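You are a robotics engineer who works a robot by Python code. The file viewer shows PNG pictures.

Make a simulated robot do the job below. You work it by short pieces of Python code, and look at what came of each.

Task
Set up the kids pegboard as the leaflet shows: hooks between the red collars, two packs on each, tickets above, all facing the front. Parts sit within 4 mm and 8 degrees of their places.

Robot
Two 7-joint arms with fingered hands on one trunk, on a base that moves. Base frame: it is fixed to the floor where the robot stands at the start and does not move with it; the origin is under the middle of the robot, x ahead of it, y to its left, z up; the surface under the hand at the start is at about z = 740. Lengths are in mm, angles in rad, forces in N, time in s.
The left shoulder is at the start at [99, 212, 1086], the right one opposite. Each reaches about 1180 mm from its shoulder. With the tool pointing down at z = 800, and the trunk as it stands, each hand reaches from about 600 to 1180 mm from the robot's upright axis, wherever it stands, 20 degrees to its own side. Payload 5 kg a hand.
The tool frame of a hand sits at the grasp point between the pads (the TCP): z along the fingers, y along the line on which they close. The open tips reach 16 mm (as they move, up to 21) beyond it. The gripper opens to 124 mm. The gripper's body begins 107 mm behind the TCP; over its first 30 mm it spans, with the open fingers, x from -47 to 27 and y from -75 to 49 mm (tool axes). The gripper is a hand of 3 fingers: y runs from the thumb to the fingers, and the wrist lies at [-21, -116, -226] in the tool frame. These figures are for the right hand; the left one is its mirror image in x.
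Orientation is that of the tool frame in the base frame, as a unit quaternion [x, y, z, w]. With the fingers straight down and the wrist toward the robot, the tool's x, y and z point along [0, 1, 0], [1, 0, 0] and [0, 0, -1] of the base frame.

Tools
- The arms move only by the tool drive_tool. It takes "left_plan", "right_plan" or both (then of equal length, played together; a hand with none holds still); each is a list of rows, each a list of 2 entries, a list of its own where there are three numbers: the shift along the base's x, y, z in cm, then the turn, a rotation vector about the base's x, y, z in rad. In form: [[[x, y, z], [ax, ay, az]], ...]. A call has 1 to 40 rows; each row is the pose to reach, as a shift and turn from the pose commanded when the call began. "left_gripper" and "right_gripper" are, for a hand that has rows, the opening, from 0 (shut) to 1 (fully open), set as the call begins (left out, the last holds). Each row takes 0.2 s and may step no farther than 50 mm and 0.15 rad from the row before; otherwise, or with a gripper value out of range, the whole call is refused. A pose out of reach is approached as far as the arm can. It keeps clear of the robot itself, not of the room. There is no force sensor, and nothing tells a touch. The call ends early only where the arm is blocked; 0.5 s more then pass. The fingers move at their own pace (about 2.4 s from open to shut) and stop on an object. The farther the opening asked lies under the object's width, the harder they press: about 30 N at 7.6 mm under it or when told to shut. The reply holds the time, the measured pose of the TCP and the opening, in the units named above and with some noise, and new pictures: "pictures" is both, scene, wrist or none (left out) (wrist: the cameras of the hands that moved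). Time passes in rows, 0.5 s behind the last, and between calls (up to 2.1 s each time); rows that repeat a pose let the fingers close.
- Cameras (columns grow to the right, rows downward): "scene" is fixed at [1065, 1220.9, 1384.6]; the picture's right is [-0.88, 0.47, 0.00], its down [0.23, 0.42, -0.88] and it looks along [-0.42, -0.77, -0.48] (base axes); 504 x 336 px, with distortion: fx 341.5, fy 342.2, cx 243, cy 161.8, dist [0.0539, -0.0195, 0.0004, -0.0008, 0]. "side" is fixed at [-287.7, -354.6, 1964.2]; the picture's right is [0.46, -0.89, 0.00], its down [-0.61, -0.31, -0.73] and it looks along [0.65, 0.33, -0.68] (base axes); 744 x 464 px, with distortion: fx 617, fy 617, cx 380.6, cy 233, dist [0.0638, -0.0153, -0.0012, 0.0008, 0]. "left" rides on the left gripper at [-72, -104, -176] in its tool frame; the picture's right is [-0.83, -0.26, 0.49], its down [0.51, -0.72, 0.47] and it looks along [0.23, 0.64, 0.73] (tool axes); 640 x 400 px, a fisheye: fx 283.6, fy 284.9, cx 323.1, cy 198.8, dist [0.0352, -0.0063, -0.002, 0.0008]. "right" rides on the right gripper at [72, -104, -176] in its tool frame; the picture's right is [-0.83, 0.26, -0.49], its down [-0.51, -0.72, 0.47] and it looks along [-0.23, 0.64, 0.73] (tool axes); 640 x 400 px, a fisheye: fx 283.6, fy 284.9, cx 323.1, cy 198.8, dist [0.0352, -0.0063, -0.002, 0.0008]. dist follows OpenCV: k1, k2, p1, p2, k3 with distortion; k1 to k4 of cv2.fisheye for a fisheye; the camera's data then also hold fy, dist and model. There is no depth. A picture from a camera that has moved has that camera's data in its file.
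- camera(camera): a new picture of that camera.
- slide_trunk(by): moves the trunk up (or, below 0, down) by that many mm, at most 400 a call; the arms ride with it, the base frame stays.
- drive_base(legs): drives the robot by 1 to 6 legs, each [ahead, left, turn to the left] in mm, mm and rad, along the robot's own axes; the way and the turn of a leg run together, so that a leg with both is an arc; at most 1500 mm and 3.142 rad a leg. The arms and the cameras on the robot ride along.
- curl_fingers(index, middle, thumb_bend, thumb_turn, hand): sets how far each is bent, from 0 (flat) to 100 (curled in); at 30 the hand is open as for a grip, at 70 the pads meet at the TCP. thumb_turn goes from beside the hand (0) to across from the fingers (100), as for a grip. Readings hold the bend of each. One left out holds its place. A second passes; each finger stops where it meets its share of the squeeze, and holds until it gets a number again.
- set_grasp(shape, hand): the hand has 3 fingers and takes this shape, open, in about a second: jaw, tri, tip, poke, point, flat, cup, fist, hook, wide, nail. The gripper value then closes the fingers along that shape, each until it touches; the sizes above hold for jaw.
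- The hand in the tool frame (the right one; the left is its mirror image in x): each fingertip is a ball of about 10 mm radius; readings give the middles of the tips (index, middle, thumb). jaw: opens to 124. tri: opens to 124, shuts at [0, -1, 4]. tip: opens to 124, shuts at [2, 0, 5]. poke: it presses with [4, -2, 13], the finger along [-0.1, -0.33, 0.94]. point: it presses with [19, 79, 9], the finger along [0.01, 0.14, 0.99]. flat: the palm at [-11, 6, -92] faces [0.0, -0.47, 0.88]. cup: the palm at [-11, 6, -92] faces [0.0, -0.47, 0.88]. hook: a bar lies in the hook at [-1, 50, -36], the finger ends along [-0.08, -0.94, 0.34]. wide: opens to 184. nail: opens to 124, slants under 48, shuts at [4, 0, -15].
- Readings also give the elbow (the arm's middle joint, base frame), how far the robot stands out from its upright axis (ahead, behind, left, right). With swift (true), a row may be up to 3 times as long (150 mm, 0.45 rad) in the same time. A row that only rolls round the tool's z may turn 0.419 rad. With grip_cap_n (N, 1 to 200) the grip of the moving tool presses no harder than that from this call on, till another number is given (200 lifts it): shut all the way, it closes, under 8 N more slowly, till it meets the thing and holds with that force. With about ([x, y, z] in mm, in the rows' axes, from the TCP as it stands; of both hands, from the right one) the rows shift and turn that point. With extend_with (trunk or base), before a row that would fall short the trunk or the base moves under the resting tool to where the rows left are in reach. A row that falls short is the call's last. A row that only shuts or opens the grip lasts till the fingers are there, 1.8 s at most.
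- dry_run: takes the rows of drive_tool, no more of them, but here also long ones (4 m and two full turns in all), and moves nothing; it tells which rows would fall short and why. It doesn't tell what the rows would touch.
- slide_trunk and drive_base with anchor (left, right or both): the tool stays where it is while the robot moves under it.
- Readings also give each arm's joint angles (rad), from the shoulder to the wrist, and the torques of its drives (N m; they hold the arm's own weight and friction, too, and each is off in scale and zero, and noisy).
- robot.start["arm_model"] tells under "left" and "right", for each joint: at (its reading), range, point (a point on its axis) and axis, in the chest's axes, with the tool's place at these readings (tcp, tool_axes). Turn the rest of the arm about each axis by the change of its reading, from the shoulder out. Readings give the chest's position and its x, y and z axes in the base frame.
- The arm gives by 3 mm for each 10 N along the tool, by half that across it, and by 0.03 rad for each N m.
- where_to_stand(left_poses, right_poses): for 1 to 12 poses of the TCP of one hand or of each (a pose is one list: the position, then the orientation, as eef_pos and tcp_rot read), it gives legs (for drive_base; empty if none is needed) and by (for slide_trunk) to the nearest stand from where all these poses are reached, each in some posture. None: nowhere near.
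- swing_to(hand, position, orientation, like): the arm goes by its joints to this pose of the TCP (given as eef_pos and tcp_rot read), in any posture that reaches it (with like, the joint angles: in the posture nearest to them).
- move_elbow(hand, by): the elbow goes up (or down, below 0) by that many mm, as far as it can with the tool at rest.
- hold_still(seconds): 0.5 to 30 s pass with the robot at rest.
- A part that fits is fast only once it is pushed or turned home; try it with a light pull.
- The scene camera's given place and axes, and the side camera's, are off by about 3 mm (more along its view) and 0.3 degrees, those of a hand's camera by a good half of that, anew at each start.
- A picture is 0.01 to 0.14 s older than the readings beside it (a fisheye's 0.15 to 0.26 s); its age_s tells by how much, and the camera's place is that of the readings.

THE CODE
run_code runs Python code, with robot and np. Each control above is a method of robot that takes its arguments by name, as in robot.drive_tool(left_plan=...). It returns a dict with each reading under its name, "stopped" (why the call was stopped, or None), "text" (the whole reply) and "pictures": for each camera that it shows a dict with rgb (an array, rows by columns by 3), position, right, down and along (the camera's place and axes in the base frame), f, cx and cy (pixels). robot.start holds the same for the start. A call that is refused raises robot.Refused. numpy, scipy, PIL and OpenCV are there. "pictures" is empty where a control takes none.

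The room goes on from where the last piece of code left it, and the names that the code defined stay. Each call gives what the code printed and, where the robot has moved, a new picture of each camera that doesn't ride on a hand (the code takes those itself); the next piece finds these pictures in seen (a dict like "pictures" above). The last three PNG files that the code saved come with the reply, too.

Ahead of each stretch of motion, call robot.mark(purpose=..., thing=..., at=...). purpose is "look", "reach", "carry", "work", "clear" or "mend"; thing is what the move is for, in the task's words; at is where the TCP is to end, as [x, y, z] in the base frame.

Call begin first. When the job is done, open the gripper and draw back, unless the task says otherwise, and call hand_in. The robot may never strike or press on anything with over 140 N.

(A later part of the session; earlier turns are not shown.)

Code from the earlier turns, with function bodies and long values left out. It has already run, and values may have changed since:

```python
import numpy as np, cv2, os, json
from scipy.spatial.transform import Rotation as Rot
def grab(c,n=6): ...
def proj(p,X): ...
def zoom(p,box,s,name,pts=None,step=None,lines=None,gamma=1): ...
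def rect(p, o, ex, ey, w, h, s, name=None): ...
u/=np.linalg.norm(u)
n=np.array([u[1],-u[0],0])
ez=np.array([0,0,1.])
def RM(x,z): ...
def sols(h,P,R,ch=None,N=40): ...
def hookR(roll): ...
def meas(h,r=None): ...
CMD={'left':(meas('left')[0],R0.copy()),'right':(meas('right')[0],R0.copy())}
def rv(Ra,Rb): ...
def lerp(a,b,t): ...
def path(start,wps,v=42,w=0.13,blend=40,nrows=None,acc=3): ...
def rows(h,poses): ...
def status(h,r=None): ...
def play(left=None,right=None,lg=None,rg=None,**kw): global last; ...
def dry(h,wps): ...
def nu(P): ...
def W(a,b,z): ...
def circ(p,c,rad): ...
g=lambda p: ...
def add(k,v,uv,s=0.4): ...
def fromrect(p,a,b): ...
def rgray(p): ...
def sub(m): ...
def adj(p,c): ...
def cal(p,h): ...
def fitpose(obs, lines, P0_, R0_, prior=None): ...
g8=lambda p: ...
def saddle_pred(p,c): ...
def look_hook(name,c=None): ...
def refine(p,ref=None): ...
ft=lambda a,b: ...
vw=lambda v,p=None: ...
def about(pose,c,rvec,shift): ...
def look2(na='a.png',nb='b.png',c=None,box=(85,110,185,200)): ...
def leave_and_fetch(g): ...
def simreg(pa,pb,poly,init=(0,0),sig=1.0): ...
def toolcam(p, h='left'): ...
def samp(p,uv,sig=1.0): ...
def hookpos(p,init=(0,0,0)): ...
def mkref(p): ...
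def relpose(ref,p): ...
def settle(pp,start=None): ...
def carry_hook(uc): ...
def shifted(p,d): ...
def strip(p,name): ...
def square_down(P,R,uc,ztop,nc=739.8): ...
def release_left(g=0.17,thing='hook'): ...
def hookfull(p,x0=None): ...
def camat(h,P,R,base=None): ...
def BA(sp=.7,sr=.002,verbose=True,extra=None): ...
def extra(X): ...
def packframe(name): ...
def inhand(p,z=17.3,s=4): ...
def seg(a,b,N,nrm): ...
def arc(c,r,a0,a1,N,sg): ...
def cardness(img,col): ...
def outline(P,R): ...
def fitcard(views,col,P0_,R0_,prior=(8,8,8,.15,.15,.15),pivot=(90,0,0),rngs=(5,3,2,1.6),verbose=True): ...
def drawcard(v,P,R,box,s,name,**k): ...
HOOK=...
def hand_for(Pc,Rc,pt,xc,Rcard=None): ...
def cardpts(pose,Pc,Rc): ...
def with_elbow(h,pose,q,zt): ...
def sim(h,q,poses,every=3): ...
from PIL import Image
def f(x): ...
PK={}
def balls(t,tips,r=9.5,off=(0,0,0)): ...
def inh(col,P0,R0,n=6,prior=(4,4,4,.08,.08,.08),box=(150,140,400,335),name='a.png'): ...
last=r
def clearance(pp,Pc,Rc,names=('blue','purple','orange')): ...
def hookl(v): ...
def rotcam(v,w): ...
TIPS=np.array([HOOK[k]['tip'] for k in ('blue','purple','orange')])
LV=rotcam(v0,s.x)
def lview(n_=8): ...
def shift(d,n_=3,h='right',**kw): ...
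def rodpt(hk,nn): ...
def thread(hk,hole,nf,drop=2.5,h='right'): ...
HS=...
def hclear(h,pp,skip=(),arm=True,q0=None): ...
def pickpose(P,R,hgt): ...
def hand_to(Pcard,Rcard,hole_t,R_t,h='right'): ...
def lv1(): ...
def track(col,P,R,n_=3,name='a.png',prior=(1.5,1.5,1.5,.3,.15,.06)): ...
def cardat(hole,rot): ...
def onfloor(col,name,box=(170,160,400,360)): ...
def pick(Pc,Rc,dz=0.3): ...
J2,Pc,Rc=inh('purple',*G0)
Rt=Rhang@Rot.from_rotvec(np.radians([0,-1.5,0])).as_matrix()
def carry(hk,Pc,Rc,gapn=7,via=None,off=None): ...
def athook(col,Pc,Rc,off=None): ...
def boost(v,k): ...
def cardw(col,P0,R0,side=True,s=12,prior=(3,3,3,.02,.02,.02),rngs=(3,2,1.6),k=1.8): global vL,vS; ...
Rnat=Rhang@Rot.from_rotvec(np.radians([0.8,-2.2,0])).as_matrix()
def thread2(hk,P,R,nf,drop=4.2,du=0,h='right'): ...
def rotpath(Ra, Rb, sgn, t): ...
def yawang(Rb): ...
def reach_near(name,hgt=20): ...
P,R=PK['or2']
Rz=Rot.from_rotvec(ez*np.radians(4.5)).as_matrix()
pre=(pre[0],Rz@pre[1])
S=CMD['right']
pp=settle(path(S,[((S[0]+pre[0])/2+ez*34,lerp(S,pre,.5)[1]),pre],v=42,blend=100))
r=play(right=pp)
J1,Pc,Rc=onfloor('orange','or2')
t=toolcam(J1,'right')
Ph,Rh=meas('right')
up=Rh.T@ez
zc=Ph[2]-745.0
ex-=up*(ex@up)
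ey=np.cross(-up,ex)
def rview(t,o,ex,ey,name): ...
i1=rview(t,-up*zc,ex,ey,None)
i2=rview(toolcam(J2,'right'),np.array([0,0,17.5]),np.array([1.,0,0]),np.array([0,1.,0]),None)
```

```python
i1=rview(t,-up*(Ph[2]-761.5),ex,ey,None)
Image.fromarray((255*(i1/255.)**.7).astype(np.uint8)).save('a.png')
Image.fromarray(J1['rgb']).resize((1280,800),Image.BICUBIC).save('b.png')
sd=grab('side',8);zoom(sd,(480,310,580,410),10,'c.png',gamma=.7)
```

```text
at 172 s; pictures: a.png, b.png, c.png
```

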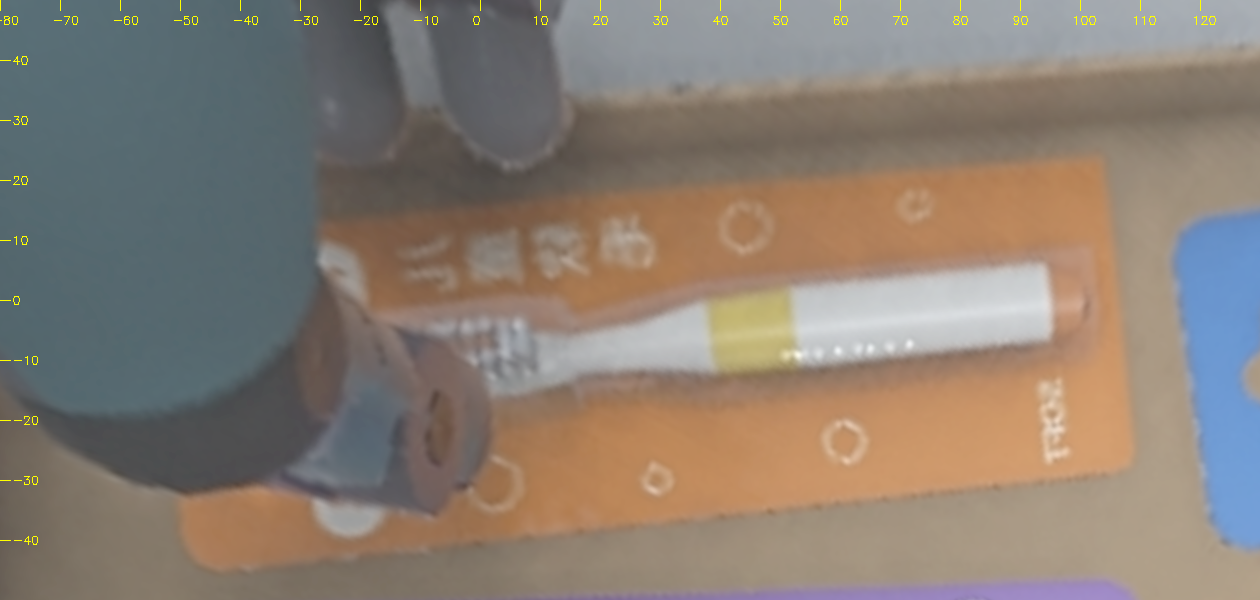

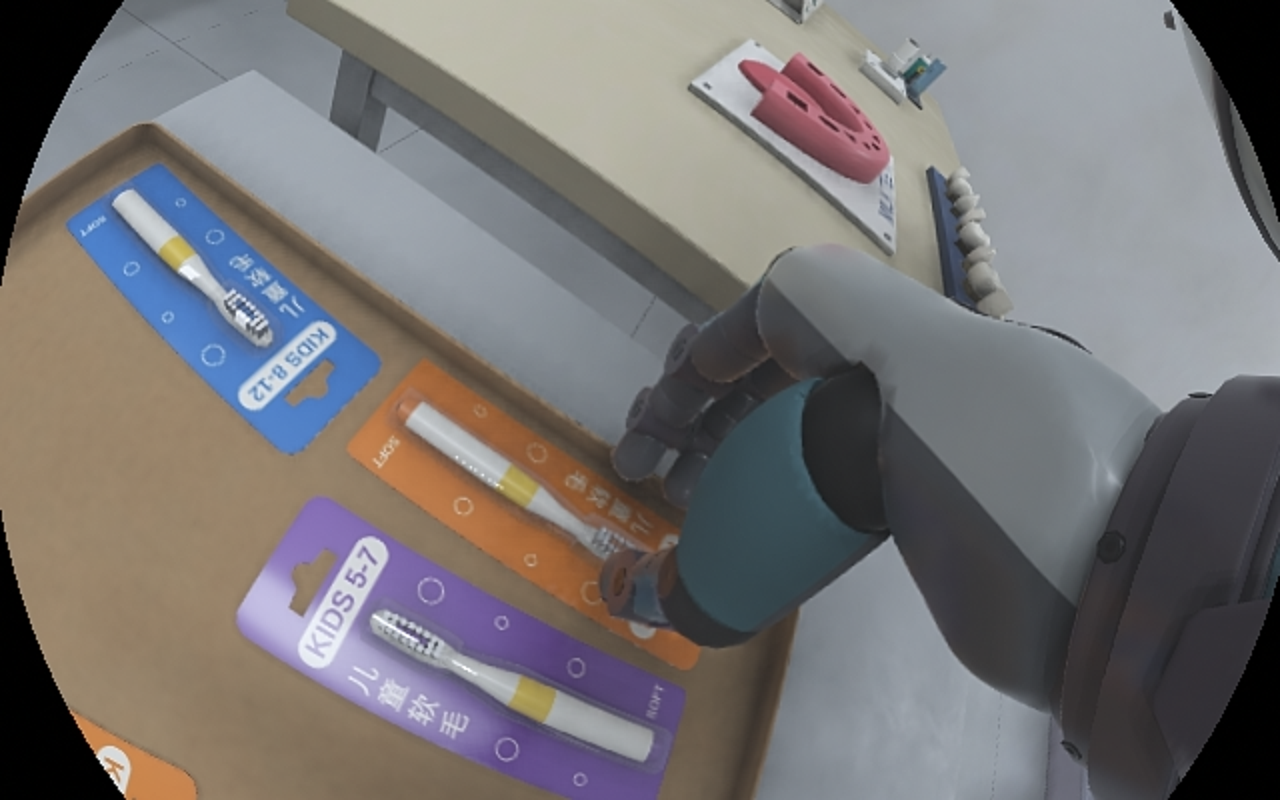

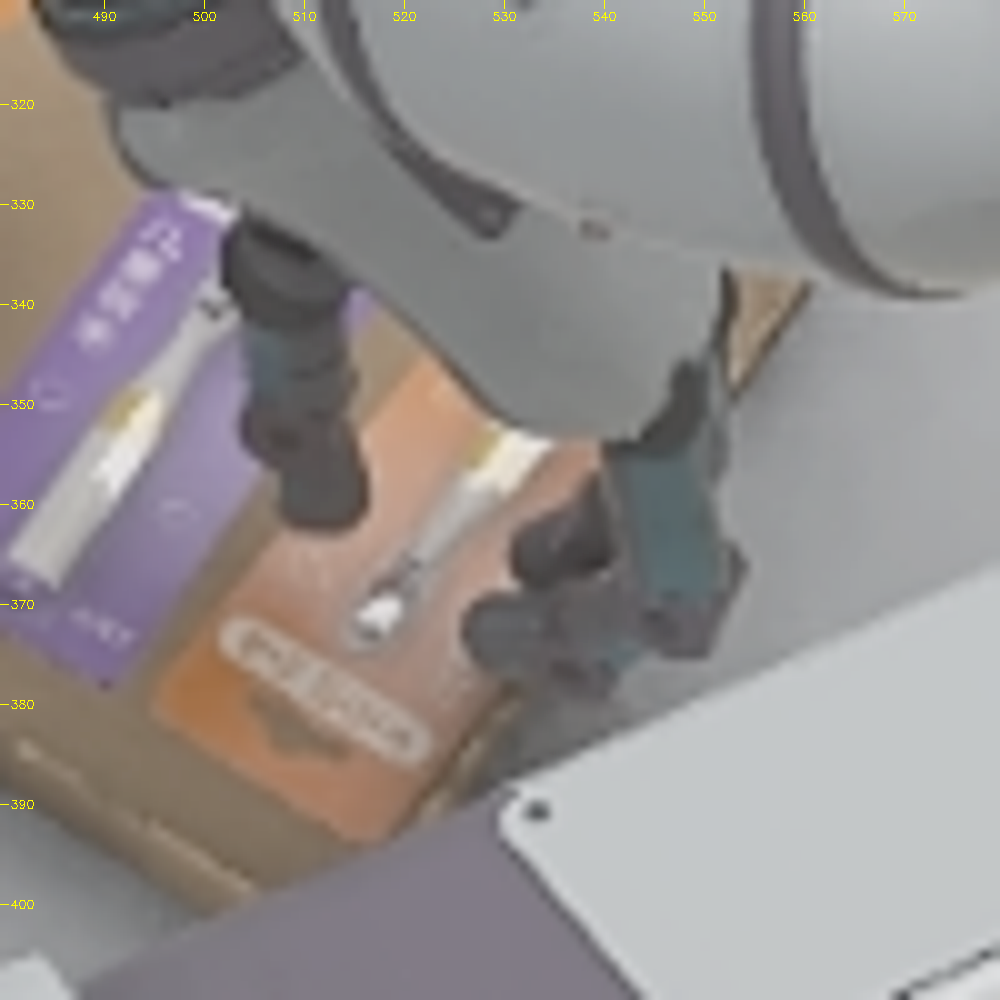

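```python
P0,R0=CMD['right'];at=lambda x,y,z:(P0+R0@np.array([x,y,z]),R0)
x0=-1.0
pp=[at(x0,-5,5),at(x0,-8,11),at(x0,-8.6,15),at(x0,-8.8,16.4),at(x0,-11.5,16.5),at(x0,-14.5,16.5),at(x0,-15,16.5),at(x0,-12,18),at(x0,-11,19.6),at(x0,-11,19.8)]
r=play(right=pp,rg=0.185,grip_cap_n=8);print(r['right_fingertips'])
J2=grab('right',6);t=toolcam(J2,'right');Ph,Rh=meas('right')
Image.fromarray(np.vstack([rview(t,np.array([0,0,Ph[2]-745.]),ex,ey,None),rview(t,np.array([0,0,Ph[2]-761.5]),ex,ey,None)])).save('a.png')
sd=grab('side',8);zoom(sd,(480,310,580,410),10,'c.png',gamma=.7)
```

```text
right t 174.1 pos [ 592.  -254.4  763.3] d [-1.3 -0.6  1.6] drot [-0.009  0.     0.002] open 23.9 q [ 2.28  0.82 -1.91  2.15  1.38 -1.96  3.01] elbow [ 448. -539. 1106.] stopped None
[[12.0, 21.5, 4.9], [-11.6, 20.2, 4.2], [-0.2, -22.7, 3.2]]
at 174 s; pictures: scene, side, a.png, c.png
```

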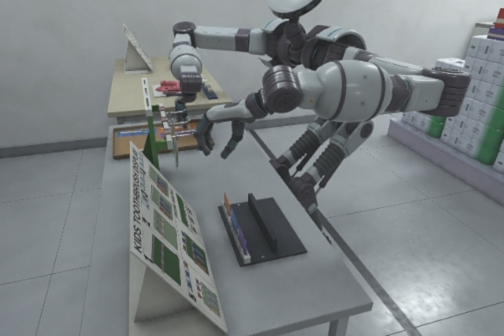

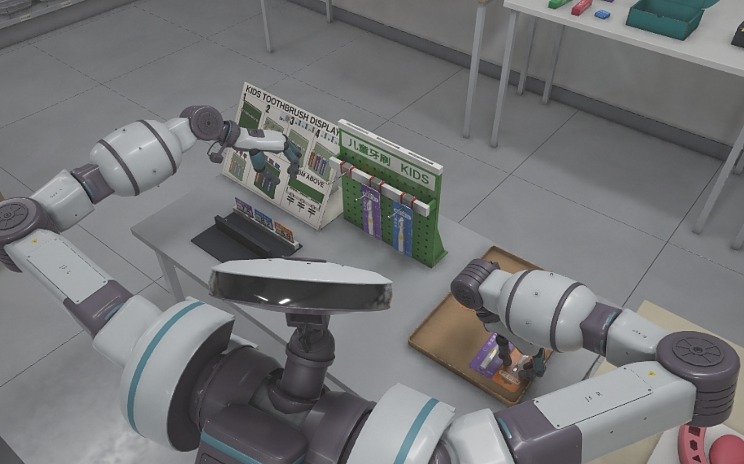

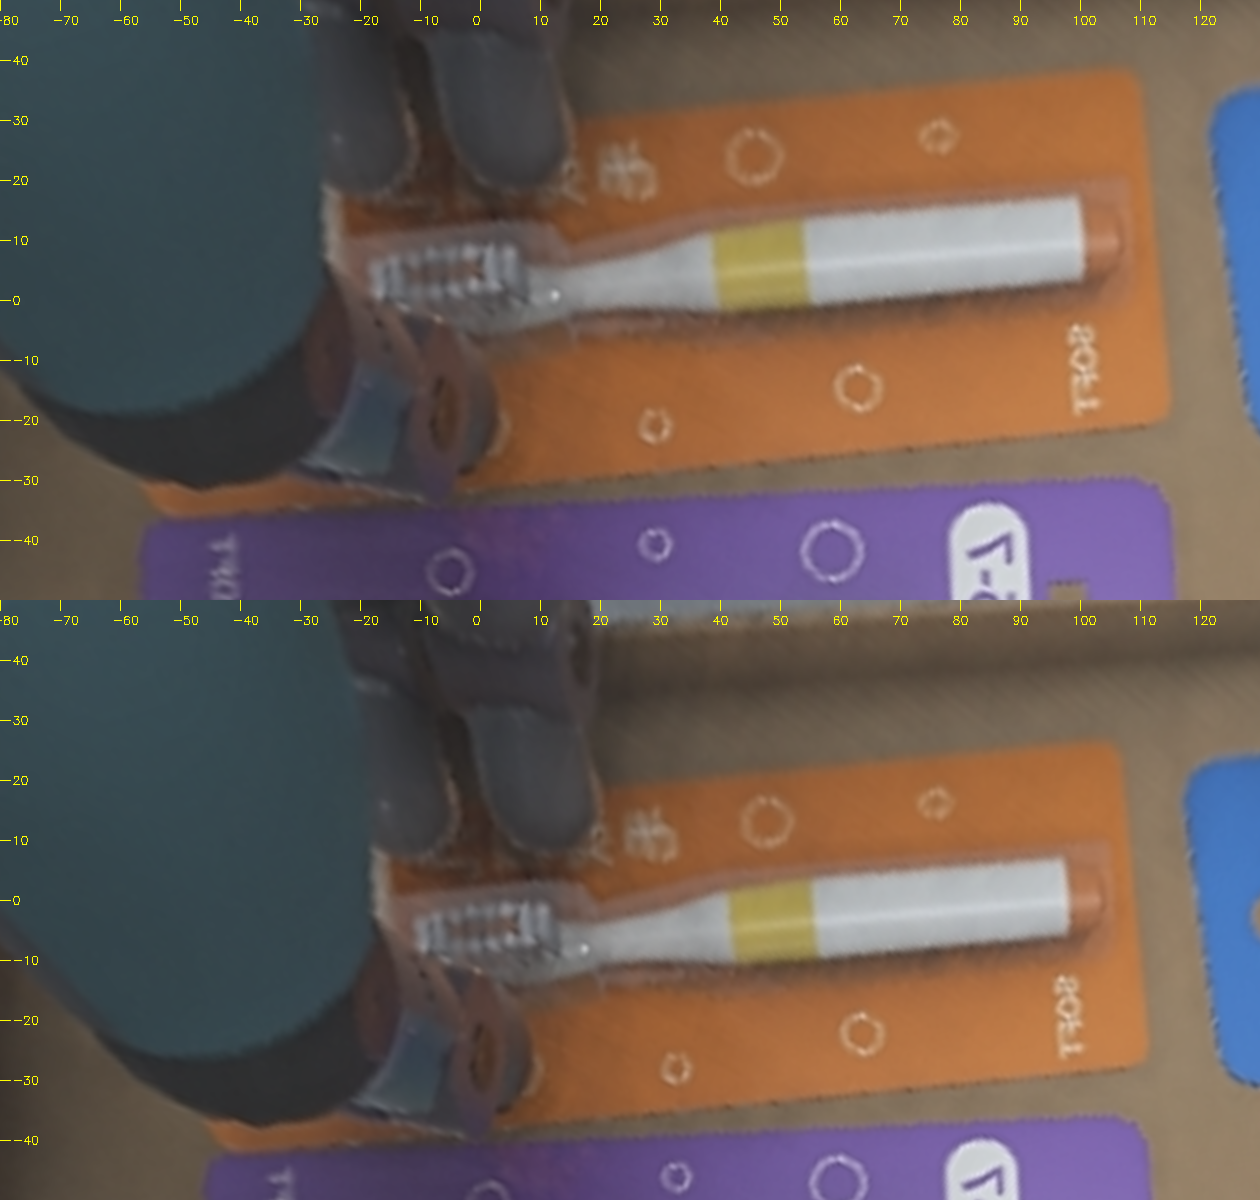

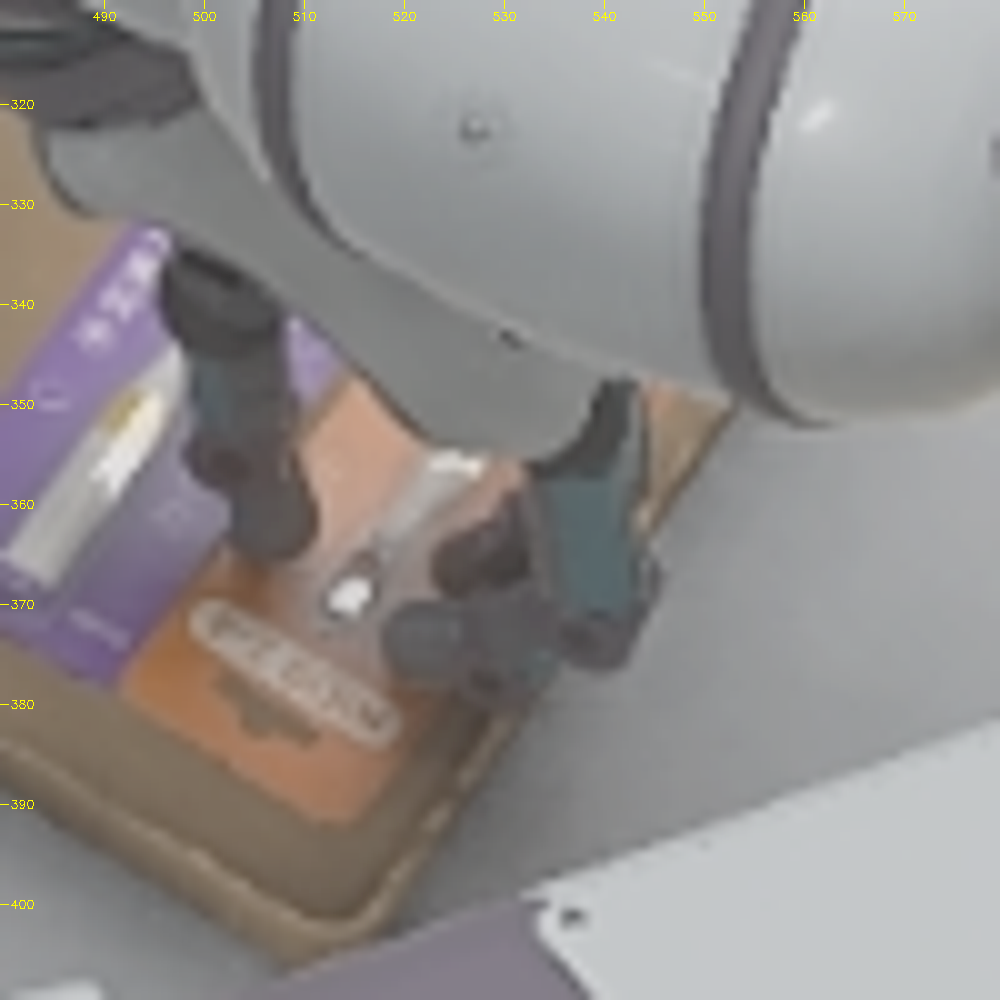

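```python
P0,R0=CMD['right'];T=(P0+R0@np.array([1.3,-1.0,1.7]),R0)
r=play(right=[T,T]);
r=play(right=[T],rg=0.0);tp=np.array(r['right_fingertips']);print(tp.tolist(),'gap',(tp[0,1]+tp[1,1])/2-tp[2,1])
Rz=Rot.from_rotvec([0,0,.07]).as_matrix()
J2,Pc,Rc=inh('orange',np.array([-3.3,0,17.3])-Rz[:,0]*57.5,Rz,prior=(3,3,2,.01,.01,.08))
```

```text
right t 174.6 pos [ 592.4 -253.1  761.9] d [-2.3 -0.2  1.9] drot [-0.013  0.002  0.   ] open 23.9 q [ 2.28  0.82 -1.91  2.14  1.38 -1.96  3.01] elbow [ 448. -536. 1104.] stopped None
right t 175.5 pos [ 592.4 -252.9  761.2] d [-2.3  0.   1.2] drot [ 0.001 -0.002 -0.002] open 15.3 q [ 2.28  0.82 -1.9   2.15  1.38 -1.96  3.01] elbow [ 448. -541. 1106.] stopped None
[[13.4, 19.0, 5.0], [-11.6, 16.6, 5.1], [-0.4, -19.0, 4.3]] gap 36.8
edges [(71, 0)] res px 0.08 x [ 1.5 -1.1 -0.4] [ 0.4 -0.1  1.5]
grip pt [-1.7 -1.  16.9] rot [ 0.4 -0.   5.5]
at 176 s; pictures: scene, side, a.png
```

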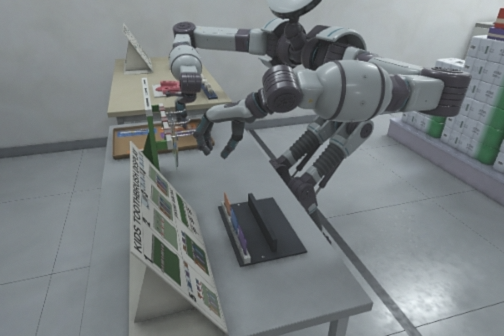

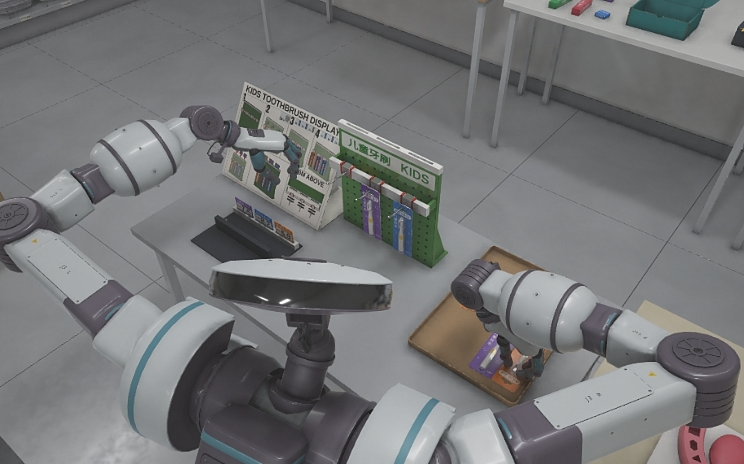

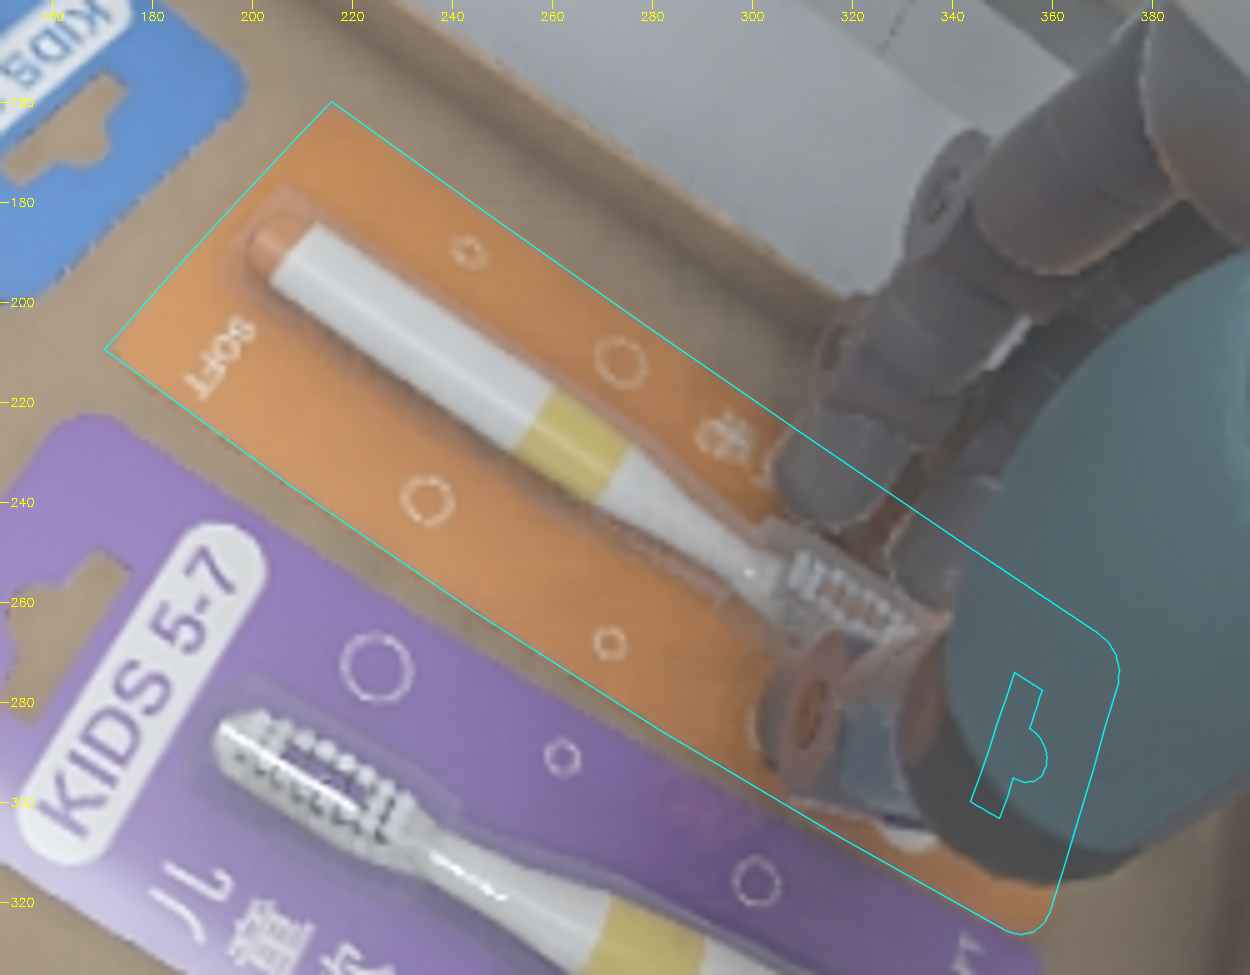

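```python
OFF=W(0.3,0,-3.7)
def hands_gap(pp,other='left'):
    P2,R2=CMD[other];sx=-1 if other=='left' else 1
    B=[(P2+R2@(np.array(c,float)*[sx,1,1]),r_) for c,r_ in HS];best=1e9
    for P,R in pp:
        for c,r_ in HS:
            X=P+R@(np.array(c,float)*[-sx,1,1])
            for Y,r2 in B: best=min(best,np.linalg.norm(X-Y)-r_-r2)
    return round(best)
def carry_near(hk,Pc,Rc,gapn=8,S=None):
    S=S or CMD['right'];tip=HOOK[hk]['tip'];pre=hand_for(Pc,Rc,tip-n*gapn-OFF,16.3,Rt)
    a=yawang(S[1]);Y=lambda t:Rot.from_rotvec(ez*a*t).as_matrix();Rn=RM(-n,-ez);Pt=lambda t:lerp(pre,(pre[0],Rn),t)[1]
    sn,su=S[0]@n,S[0]@u
    w0=(S[0]+ez*(800-S[0][2]),S[1])
    w1=(W(min(670,sn),su+25,838),Y(.42)@Pt(.97))
    w2=(W(595,min(170,pre[0]@u-130),895),Y(.06)@Pt(.5))
    w3=(pre[0]+W(-36,-28,-3),Pt(.03))
    return settle(path(S,[w0,w1,w2,w3,pre],v=42,w=.125,blend=[15,70,80,28])),pre
lift=(CMD['right'][0]+ez*16,CMD['right'][1])
pp,pre=carry_near('orange',Pc,Rc,S=lift);print(len(pp),clearance(pp,Pc,Rc,('blue','purple')),[round(cardpts(p_,Pc,Rc)[:,2].min()) for p_ in pp])
print(hclear('right',pp+[(pre[0]+W(60,0,-14),pre[1])]),hands_gap(pp+[(pre[0]+W(30,0,-10),pre[1]),(pre[0]+W(60,0,-14),pre[1])]))
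q=sim('right',np.array(last['right_joint angles']),pp,4)
print(robot.dry_run(right_plan=rows('right',[lift]+pp))['text'])
```

```text
36 (np.float64(29.0), np.float64(772.7)) [773, 780, 785, 788, 791, 794, 796, 798, 800, 802, 804, 806, 808, 809, 810, 810, 810, 808, 806, 803, 801, 800, 799, 799, 799, 799, 800, 800, 801, 804, 809, 814, 819, 821, 822, 822]
({'rail': (27, 36, 'hand'), 'table': (34, 0, 'hand'), 'hook orange': (21, 34, 'hand'), 'packs purple': (18, 36, 'hand'), 'tray': (11, 0, 'hand')}, array([ 2.57547756, -0.21247827, -2.2282844 ,  1.72238238,  0.15077388,
       -1.29330383,  0.674025  ])) 21
   [ 634.6 -122.   789.8] elbow [ 445. -541. 1117.] [ 2.32  0.83 -1.88  2.16  1.42 -1.99  2.99] 0.0
   [ 634.6 -115.6  809.7] elbow [ 426. -557. 1138.] [ 2.39  0.88 -1.92  2.29  1.21 -1.91  2.6 ] 0.0
   [ 634.6 -108.5  820.5] elbow [ 388. -588. 1149.] [ 2.46  0.98 -1.98  2.39  0.99 -1.72  2.14] 0.0
   [633.3 -93.1 832.3] elbow [ 348. -615. 1152.] [ 2.51  1.07 -2.01  2.45  0.87 -1.46  1.68] 0.0
   [627.7 -50.9 847.4] elbow [ 352. -610. 1165.] [ 2.56  1.05 -2.03  2.46  0.83 -1.24  1.28] 0.0
   [613.7  44.  868.1] elbow [ 437. -529. 1207.] [ 2.58  0.79 -2.03  2.47  0.71 -1.25  1.09] 0.0
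   [599.9 149.2 889.7] elbow [ 499. -418. 1252.] [ 2.63  0.52 -2.03  2.42  0.62 -1.23  0.88] 0.0
   [598.6 304.8 912.4] elbow [ 542. -230. 1271.] [ 2.63  0.11 -2.06  2.23  0.42 -1.39  0.78] 0.0
   [614.4 456.9 931.8] elbow [ 527.  -73. 1257.] [ 2.62 -0.23 -2.15  1.9   0.23 -1.44  0.67] 0.0
   [638.5 476.6 934. ] elbow [ 526.  -65. 1251.] [ 2.61 -0.25 -2.17  1.82  0.21 -1.4   0.66] 0.0
right hand would fall short: row 35 (row 35: joint 2, 6 at its end (1 is at the shoulder); short by 17.0 mm and 5.114 rad; another posture of the arm reaches the last pose; with extend_with the robot looks for a place from which the rows are in reach)
right fingertips at the last pose, as now bent (base frame): [[733.0, 347.0, 920.0], [732.0, 347.0, 944.0], [724.0, 311.0, 936.0]]
at 176 s; pictures: scene, side
```

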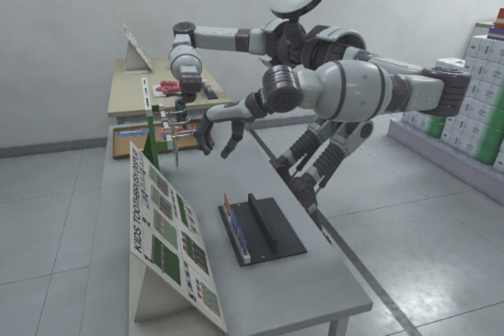

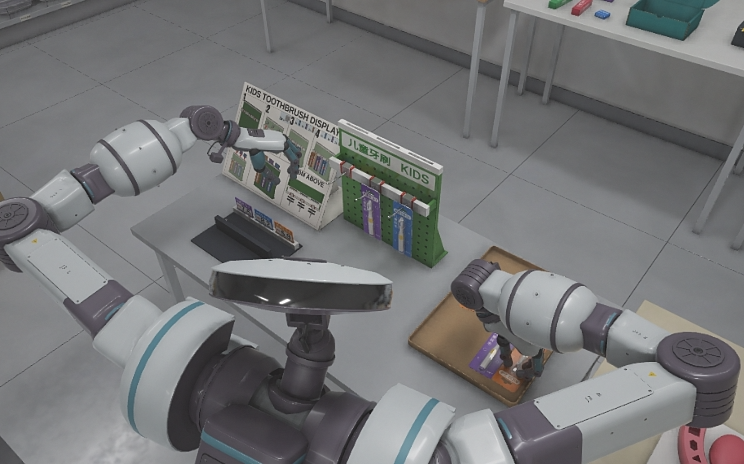

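```python
_rows=rows
def rows(h,ps_):
    out=_rows(h,ps_);pv=np.zeros(3)
    for r_ in out:
        v=np.array(r_[1],float);m=np.linalg.norm(v)
        if m>1.5:
            v2=v*(1-2*np.pi/m)
            if np.linalg.norm(v2-pv)<np.linalg.norm(v-pv): v=v2
        r_[1]=[float(x) for x in v];pv=v
    return out
def carry_near(hk,Pc,Rc,gapn=8,S=None):
    S=S or CMD['right'];tip=HOOK[hk]['tip'];pre=hand_for(Pc,Rc,tip-n*gapn-OFF,16.3,Rt)
    a=yawang(S[1]);Y=lambda t:Rot.from_rotvec(ez*a*t).as_matrix();Rn=RM(-n,-ez);Pt=lambda t:lerp(pre,(pre[0],Rn),t)[1]
    sn,su=S[0]@n,S[0]@u
    w0=(S[0]+ez*(800-S[0][2]),S[1])
    w1=(W(675,su+45,838),Y(.42)@Pt(.97))
    w2=(W(597,min(170,pre[0]@u-130),895),Y(.06)@Pt(.5))
    w3=(pre[0]+W(-36,-28,-3),Pt(.03))
    return settle(path(S,[w0,w1,w2,w3,pre],v=42,w=.125,blend=[15,70,80,28])),pre
pp,pre=carry_near('orange',Pc,Rc,S=lift)
print(robot.dry_run(right_plan=rows('right',[lift]+pp))['text'])
robot.mark(purpose='carry',thing='orange pack',at=[float(v) for v in W(697,476,921).round()])
r=play(right=[lerp(CMD['right'],lift,.35),lerp(CMD['right'],lift,.8),lift]);tp=np.array(r['right_fingertips']);print(tp.tolist(),'gap',(tp[0,1]+tp[1,1])/2-tp[2,1])
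J3,Pc,Rc=inh('orange',Pc,Rc,prior=(3,3,2,.03,.03,.08))
```

```text
every row is in reach
right fingertips at the last pose, as now bent (base frame): [[733.0, 347.0, 920.0], [732.0, 347.0, 944.0], [724.0, 311.0, 936.0]]
right t 176.6 pos [ 592.6 -253.   775.5] d [-2.1 -0.1 -0.5] drot [ 0.001 -0.002 -0.002] open 14.0 q [ 2.35  0.82 -1.94  2.15  1.43 -1.94  3.01] elbow [ 450. -539. 1123.] stopped None
[[11.6, 17.0, 4.7], [-13.0, 14.5, 5.4], [0.0, -18.0, 2.3]] gap 33.75
edges [(77, 0)] res px 0.06 x [-0.5 -0.3 -0.4] [-0.4 -1.4  0.3]
grip pt [-2.2 -1.3 16.5] rot [ 0.1 -1.5  5.8]
at 177 s; pictures: scene, side, a.png
```

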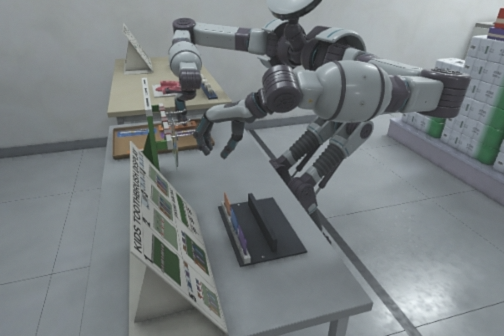

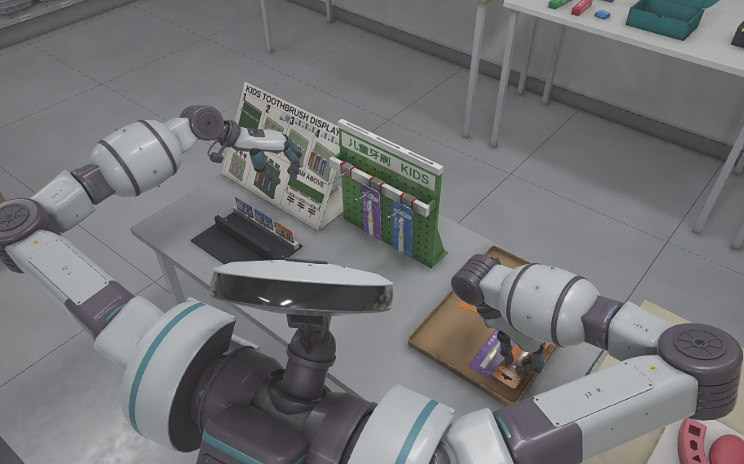

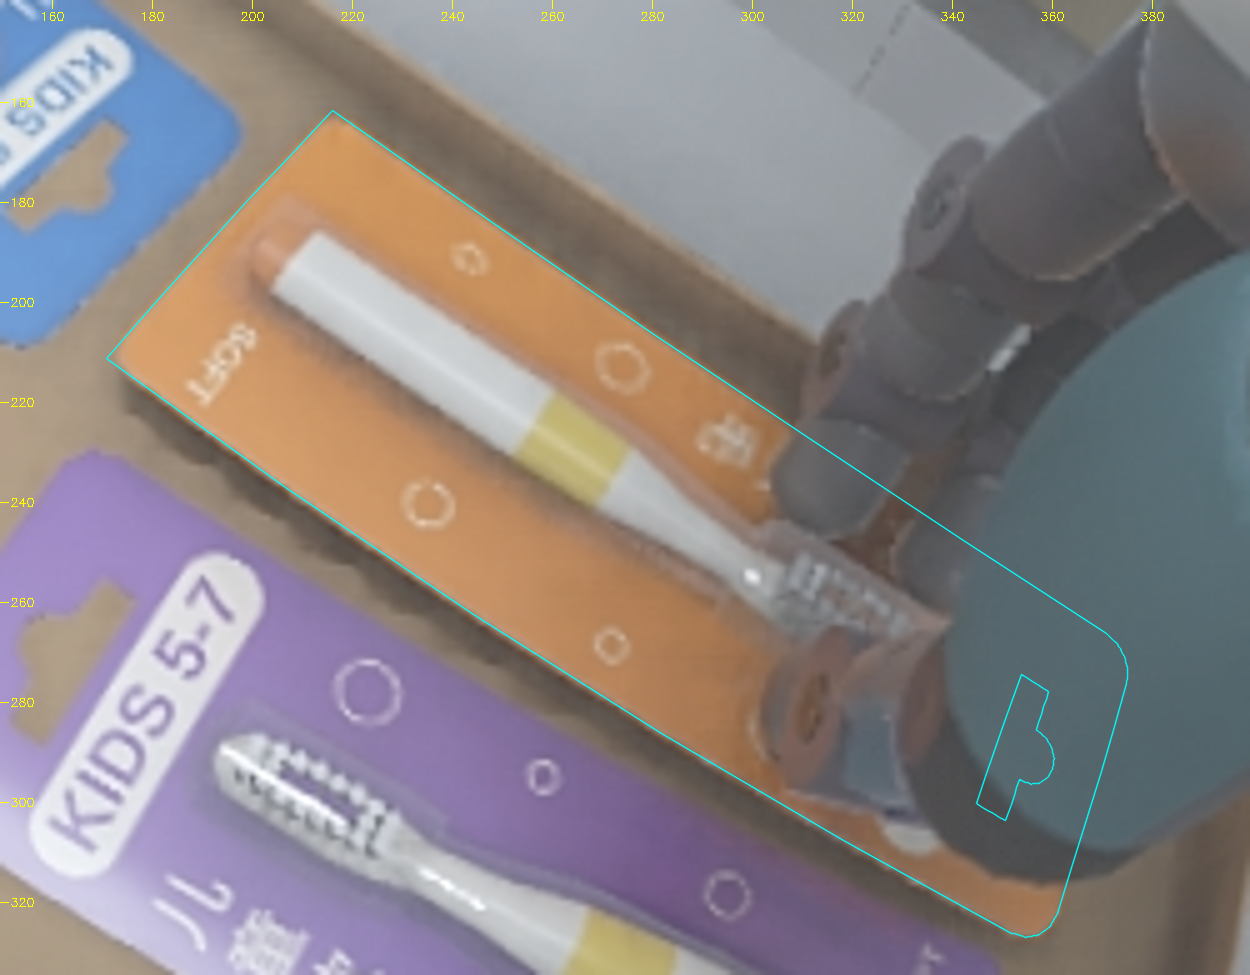

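```python
REF=LV['rgb'].copy()
def lshift(img):
    a=cv2.cvtColor(REF,cv2.COLOR_RGB2GRAY).astype(np.float32);b=cv2.cvtColor(img,cv2.COLOR_RGB2GRAY).astype(np.float32)
    m=np.zeros(a.shape,np.uint8);cv2.fillPoly(m,[np.array([(262,125),(255,105),(385,5),(405,5),(412,45),(375,72),(330,118),(300,140)],np.int32)],255)
    Wm=np.eye(2,3,dtype=np.float32);_,Wm=cv2.findTransformECC(a,b,Wm,cv2.MOTION_TRANSLATION,(3,50,1e-5),m,3);return Wm[:,2]
def lview(n_=8):
    img=grab('left',n_)['rgb'];d=lshift(img);q=dict(LV);q['rgb']=img;q['cx']=LV['cx']+d[0];q['cy']=LV['cy']+d[1];q['shift']=d;return q
v=lview(4);print(v['shift'],proj(v,TIPS)-proj(LV,TIPS))
pp,pre=carry_near('orange',Pc,Rc);print(len(pp),clearance(pp,Pc,Rc,('blue','purple')))
r=play(right=pp);print(r['right_fingertips'])
Pc,Rc,Pw8,Rw8=athook('orange',Pc,Rc)
```

```text
[0.24925658 0.07902302] [[0.24927368 0.07902832]
 [0.24927368 0.07902832]
 [0.24927368 0.07902832]]
36 (np.float64(28.6), np.float64(770.3))
right t 184.3 pos [723.6 332.1 933.4] d [-1.3  0.3 -0.5] drot [-0.003 -0.     0.003] open 16.1 q [ 2.23 -0.06 -1.85  1.82 -0.02 -1.43  0.19] elbow [ 575. -149. 1087.] stopped None
[[12.6, 15.7, 4.2], [-13.0, 14.5, 5.4], [-0.9, -19.2, 2.3]]
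edges [(41, 0)] res px 0.08 x [-0.2 -0.4 -0.6] [ 0.1  1.9 -2.5]
grip pt [-2.3 -1.7 16. ] rot [0.1 0.4 3.3]
edges [(109, 31), (88, 22)] res px 0.17 x [ 1.  -0.   1.3] [ 0.1  0.1 -0.1]
hole [655.3 477.5 972.4] bottom [654.4 470.  816.8] rot [ 0.   0.3 -2.7]
true-read [ 1.7 -0.  -4.7]
at 184 s; pictures: scene, side, c.png, a.png, b.png
```

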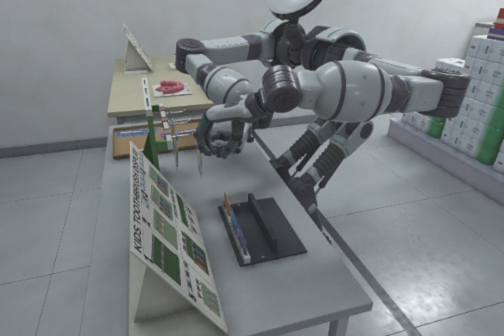

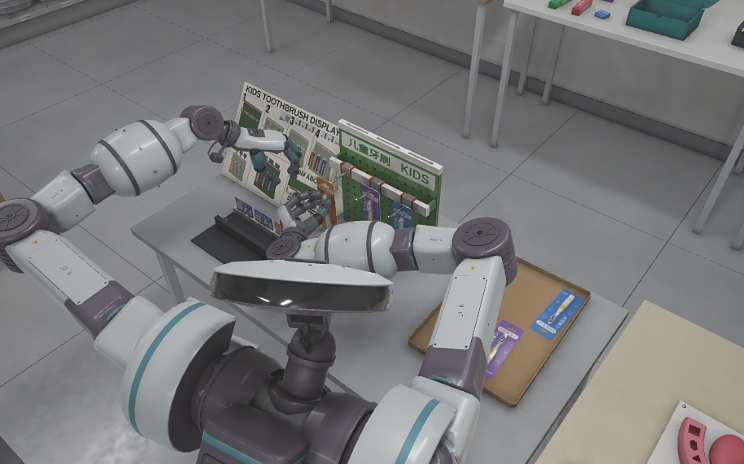

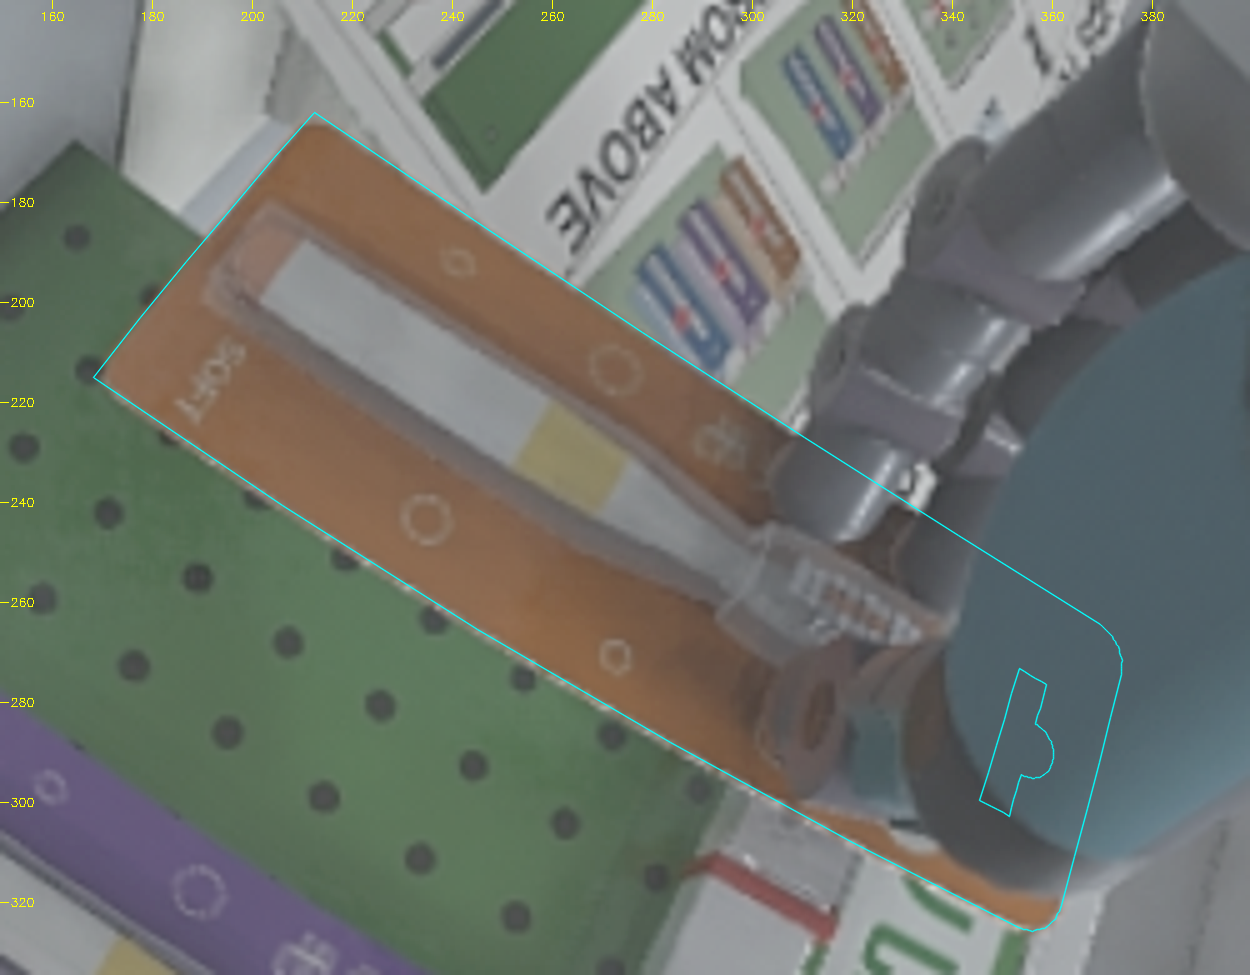

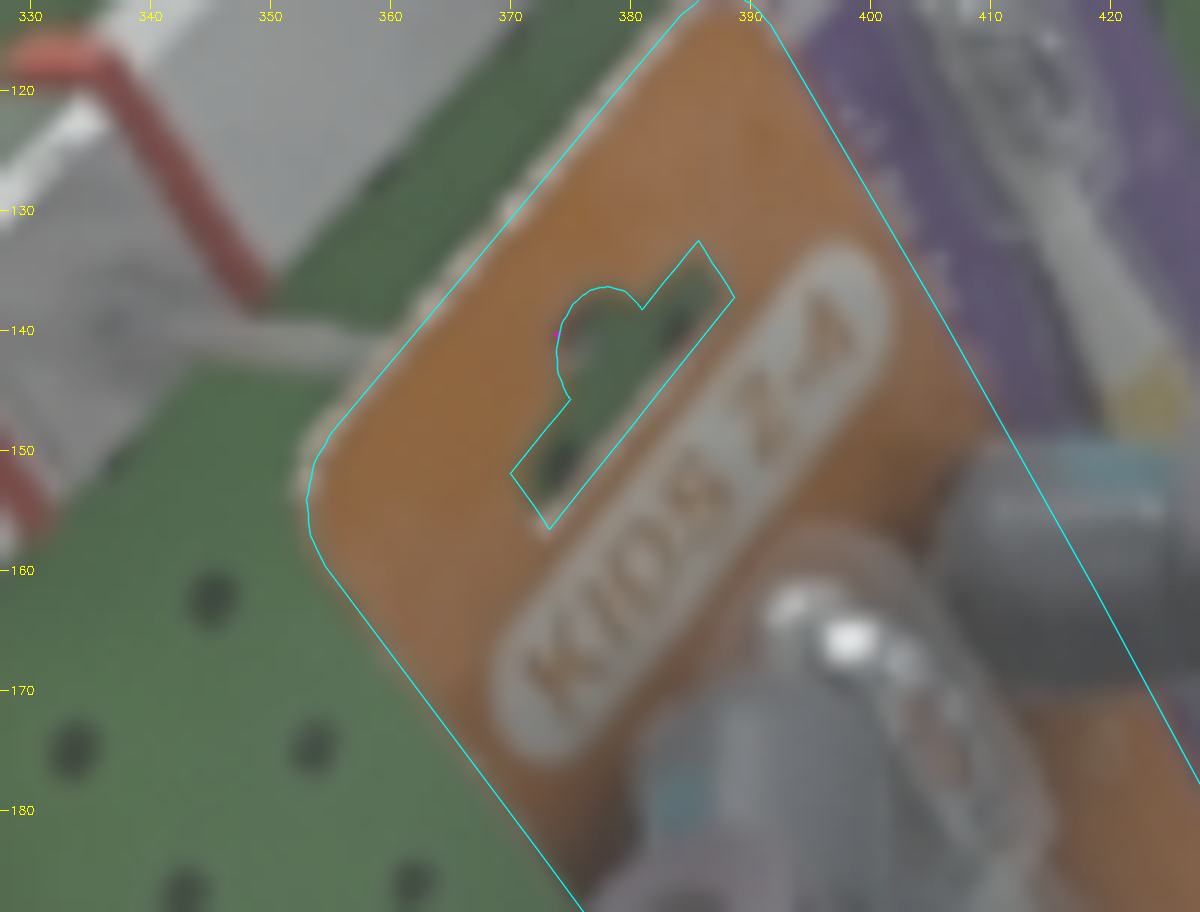

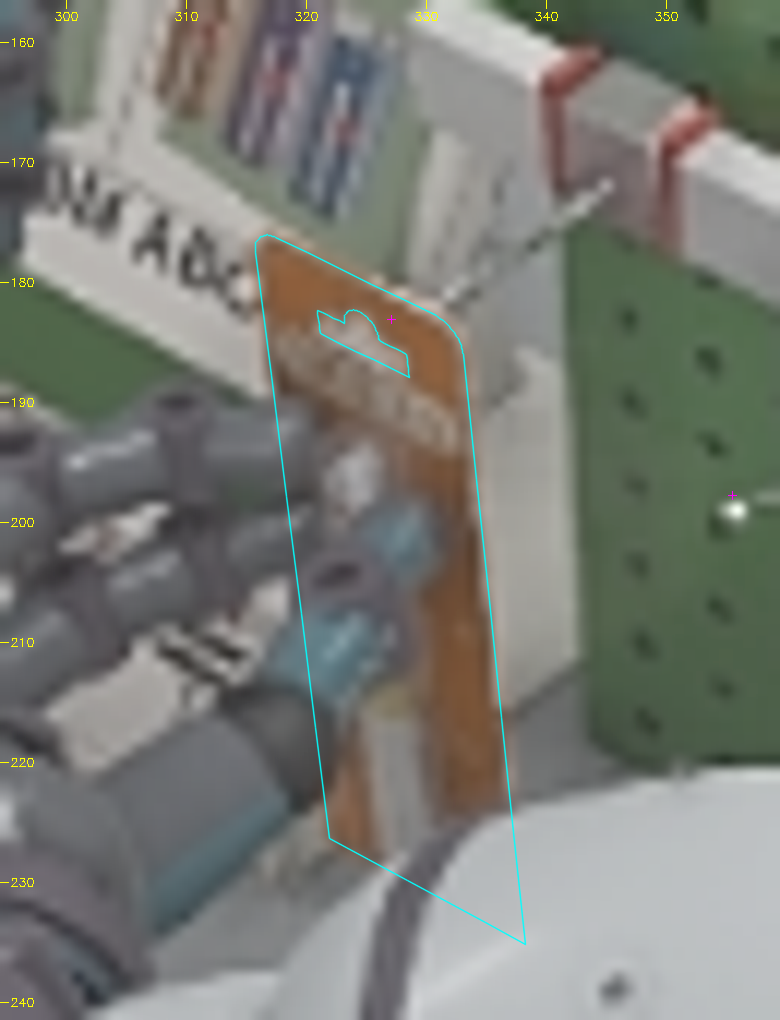

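```python
def thread2(hk,P,R,nf,drop=4.2,du=0,h='right'):
    nt=HOOK[hk]['tip']@n;nb=HOOK[hk]['bend']@n;n0=(P+R[:,0]*16.3)@n
    pts=[rodpt(hk,nt)-n*(nt-min(n0+1.5,nt-5)),rodpt(hk,nt)-n*1.5,rodpt(hk,nt+3)+ez*.3,rodpt(hk,nt+8.5)-ez*.7,rodpt(hk,nb)-ez*1.0]
    k=max(2,int(np.ceil((nf-nb)/10)));ns=np.linspace(nb,nf,k+1)[1:]
    pts+=[rodpt(hk,x)-ez*1.4 for x in ns[:-1]]+[rodpt(hk,nf-2.5)-ez*2+u*du*.5,rodpt(hk,nf)-ez*drop+u*du]
    out=[]
    for i,x in enumerate(pts):
        Ri=lerp((x,R),(x,Rnat),min(1,(i+1)/6))[1];out.append(hand_to(P,R,x,Ri,h))
    return out,(pts[-1]-Rnat[:,0]*16.3,Rnat)
pp,(Pf,Rf)=thread2('orange',Pw8,Rw8,713.2)
print(hands_gap(pp))
r=play(right=pp);print(r['right_fingertips'])
Pw9,Rw9=cardw('orange',Pf,Rf)
H9,Pc9,Rc9=inh('orange',Pc,Rc,name='c.png',n=3)
```

```text
16
right t 186.6 pos [782.7 317.6 922.6] d [-0.5 -1.6 -0.8] drot [ 0.002 -0.     0.001] open 16.1 q [ 2.1  -0.   -1.78  1.71 -0.18 -1.32  0.13] elbow [ 574. -176. 1033.] stopped None
[[12.6, 15.7, 4.2], [-13.0, 14.5, 5.4], [0.9, -18.7, 2.9]]
edges [(100, 26), (90, 18)] res px 0.17 x [-1.9 -1.4 -0.2] [ 0.1 -0.   0.4]
hole [712.8 473.6 964.4] bottom [718.9 474.8 808.9] rot [ 0.9 -2.2  0.4]
edges [(40, 0)] res px 0.05 x [0.3 0.  0.5] [0.5 0.4 0.5]
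grip pt [-2.  -1.7 16.4] rot [0.6 0.8 3.7]
at 187 s; pictures: scene, side, a.png, b.png, c.png
```

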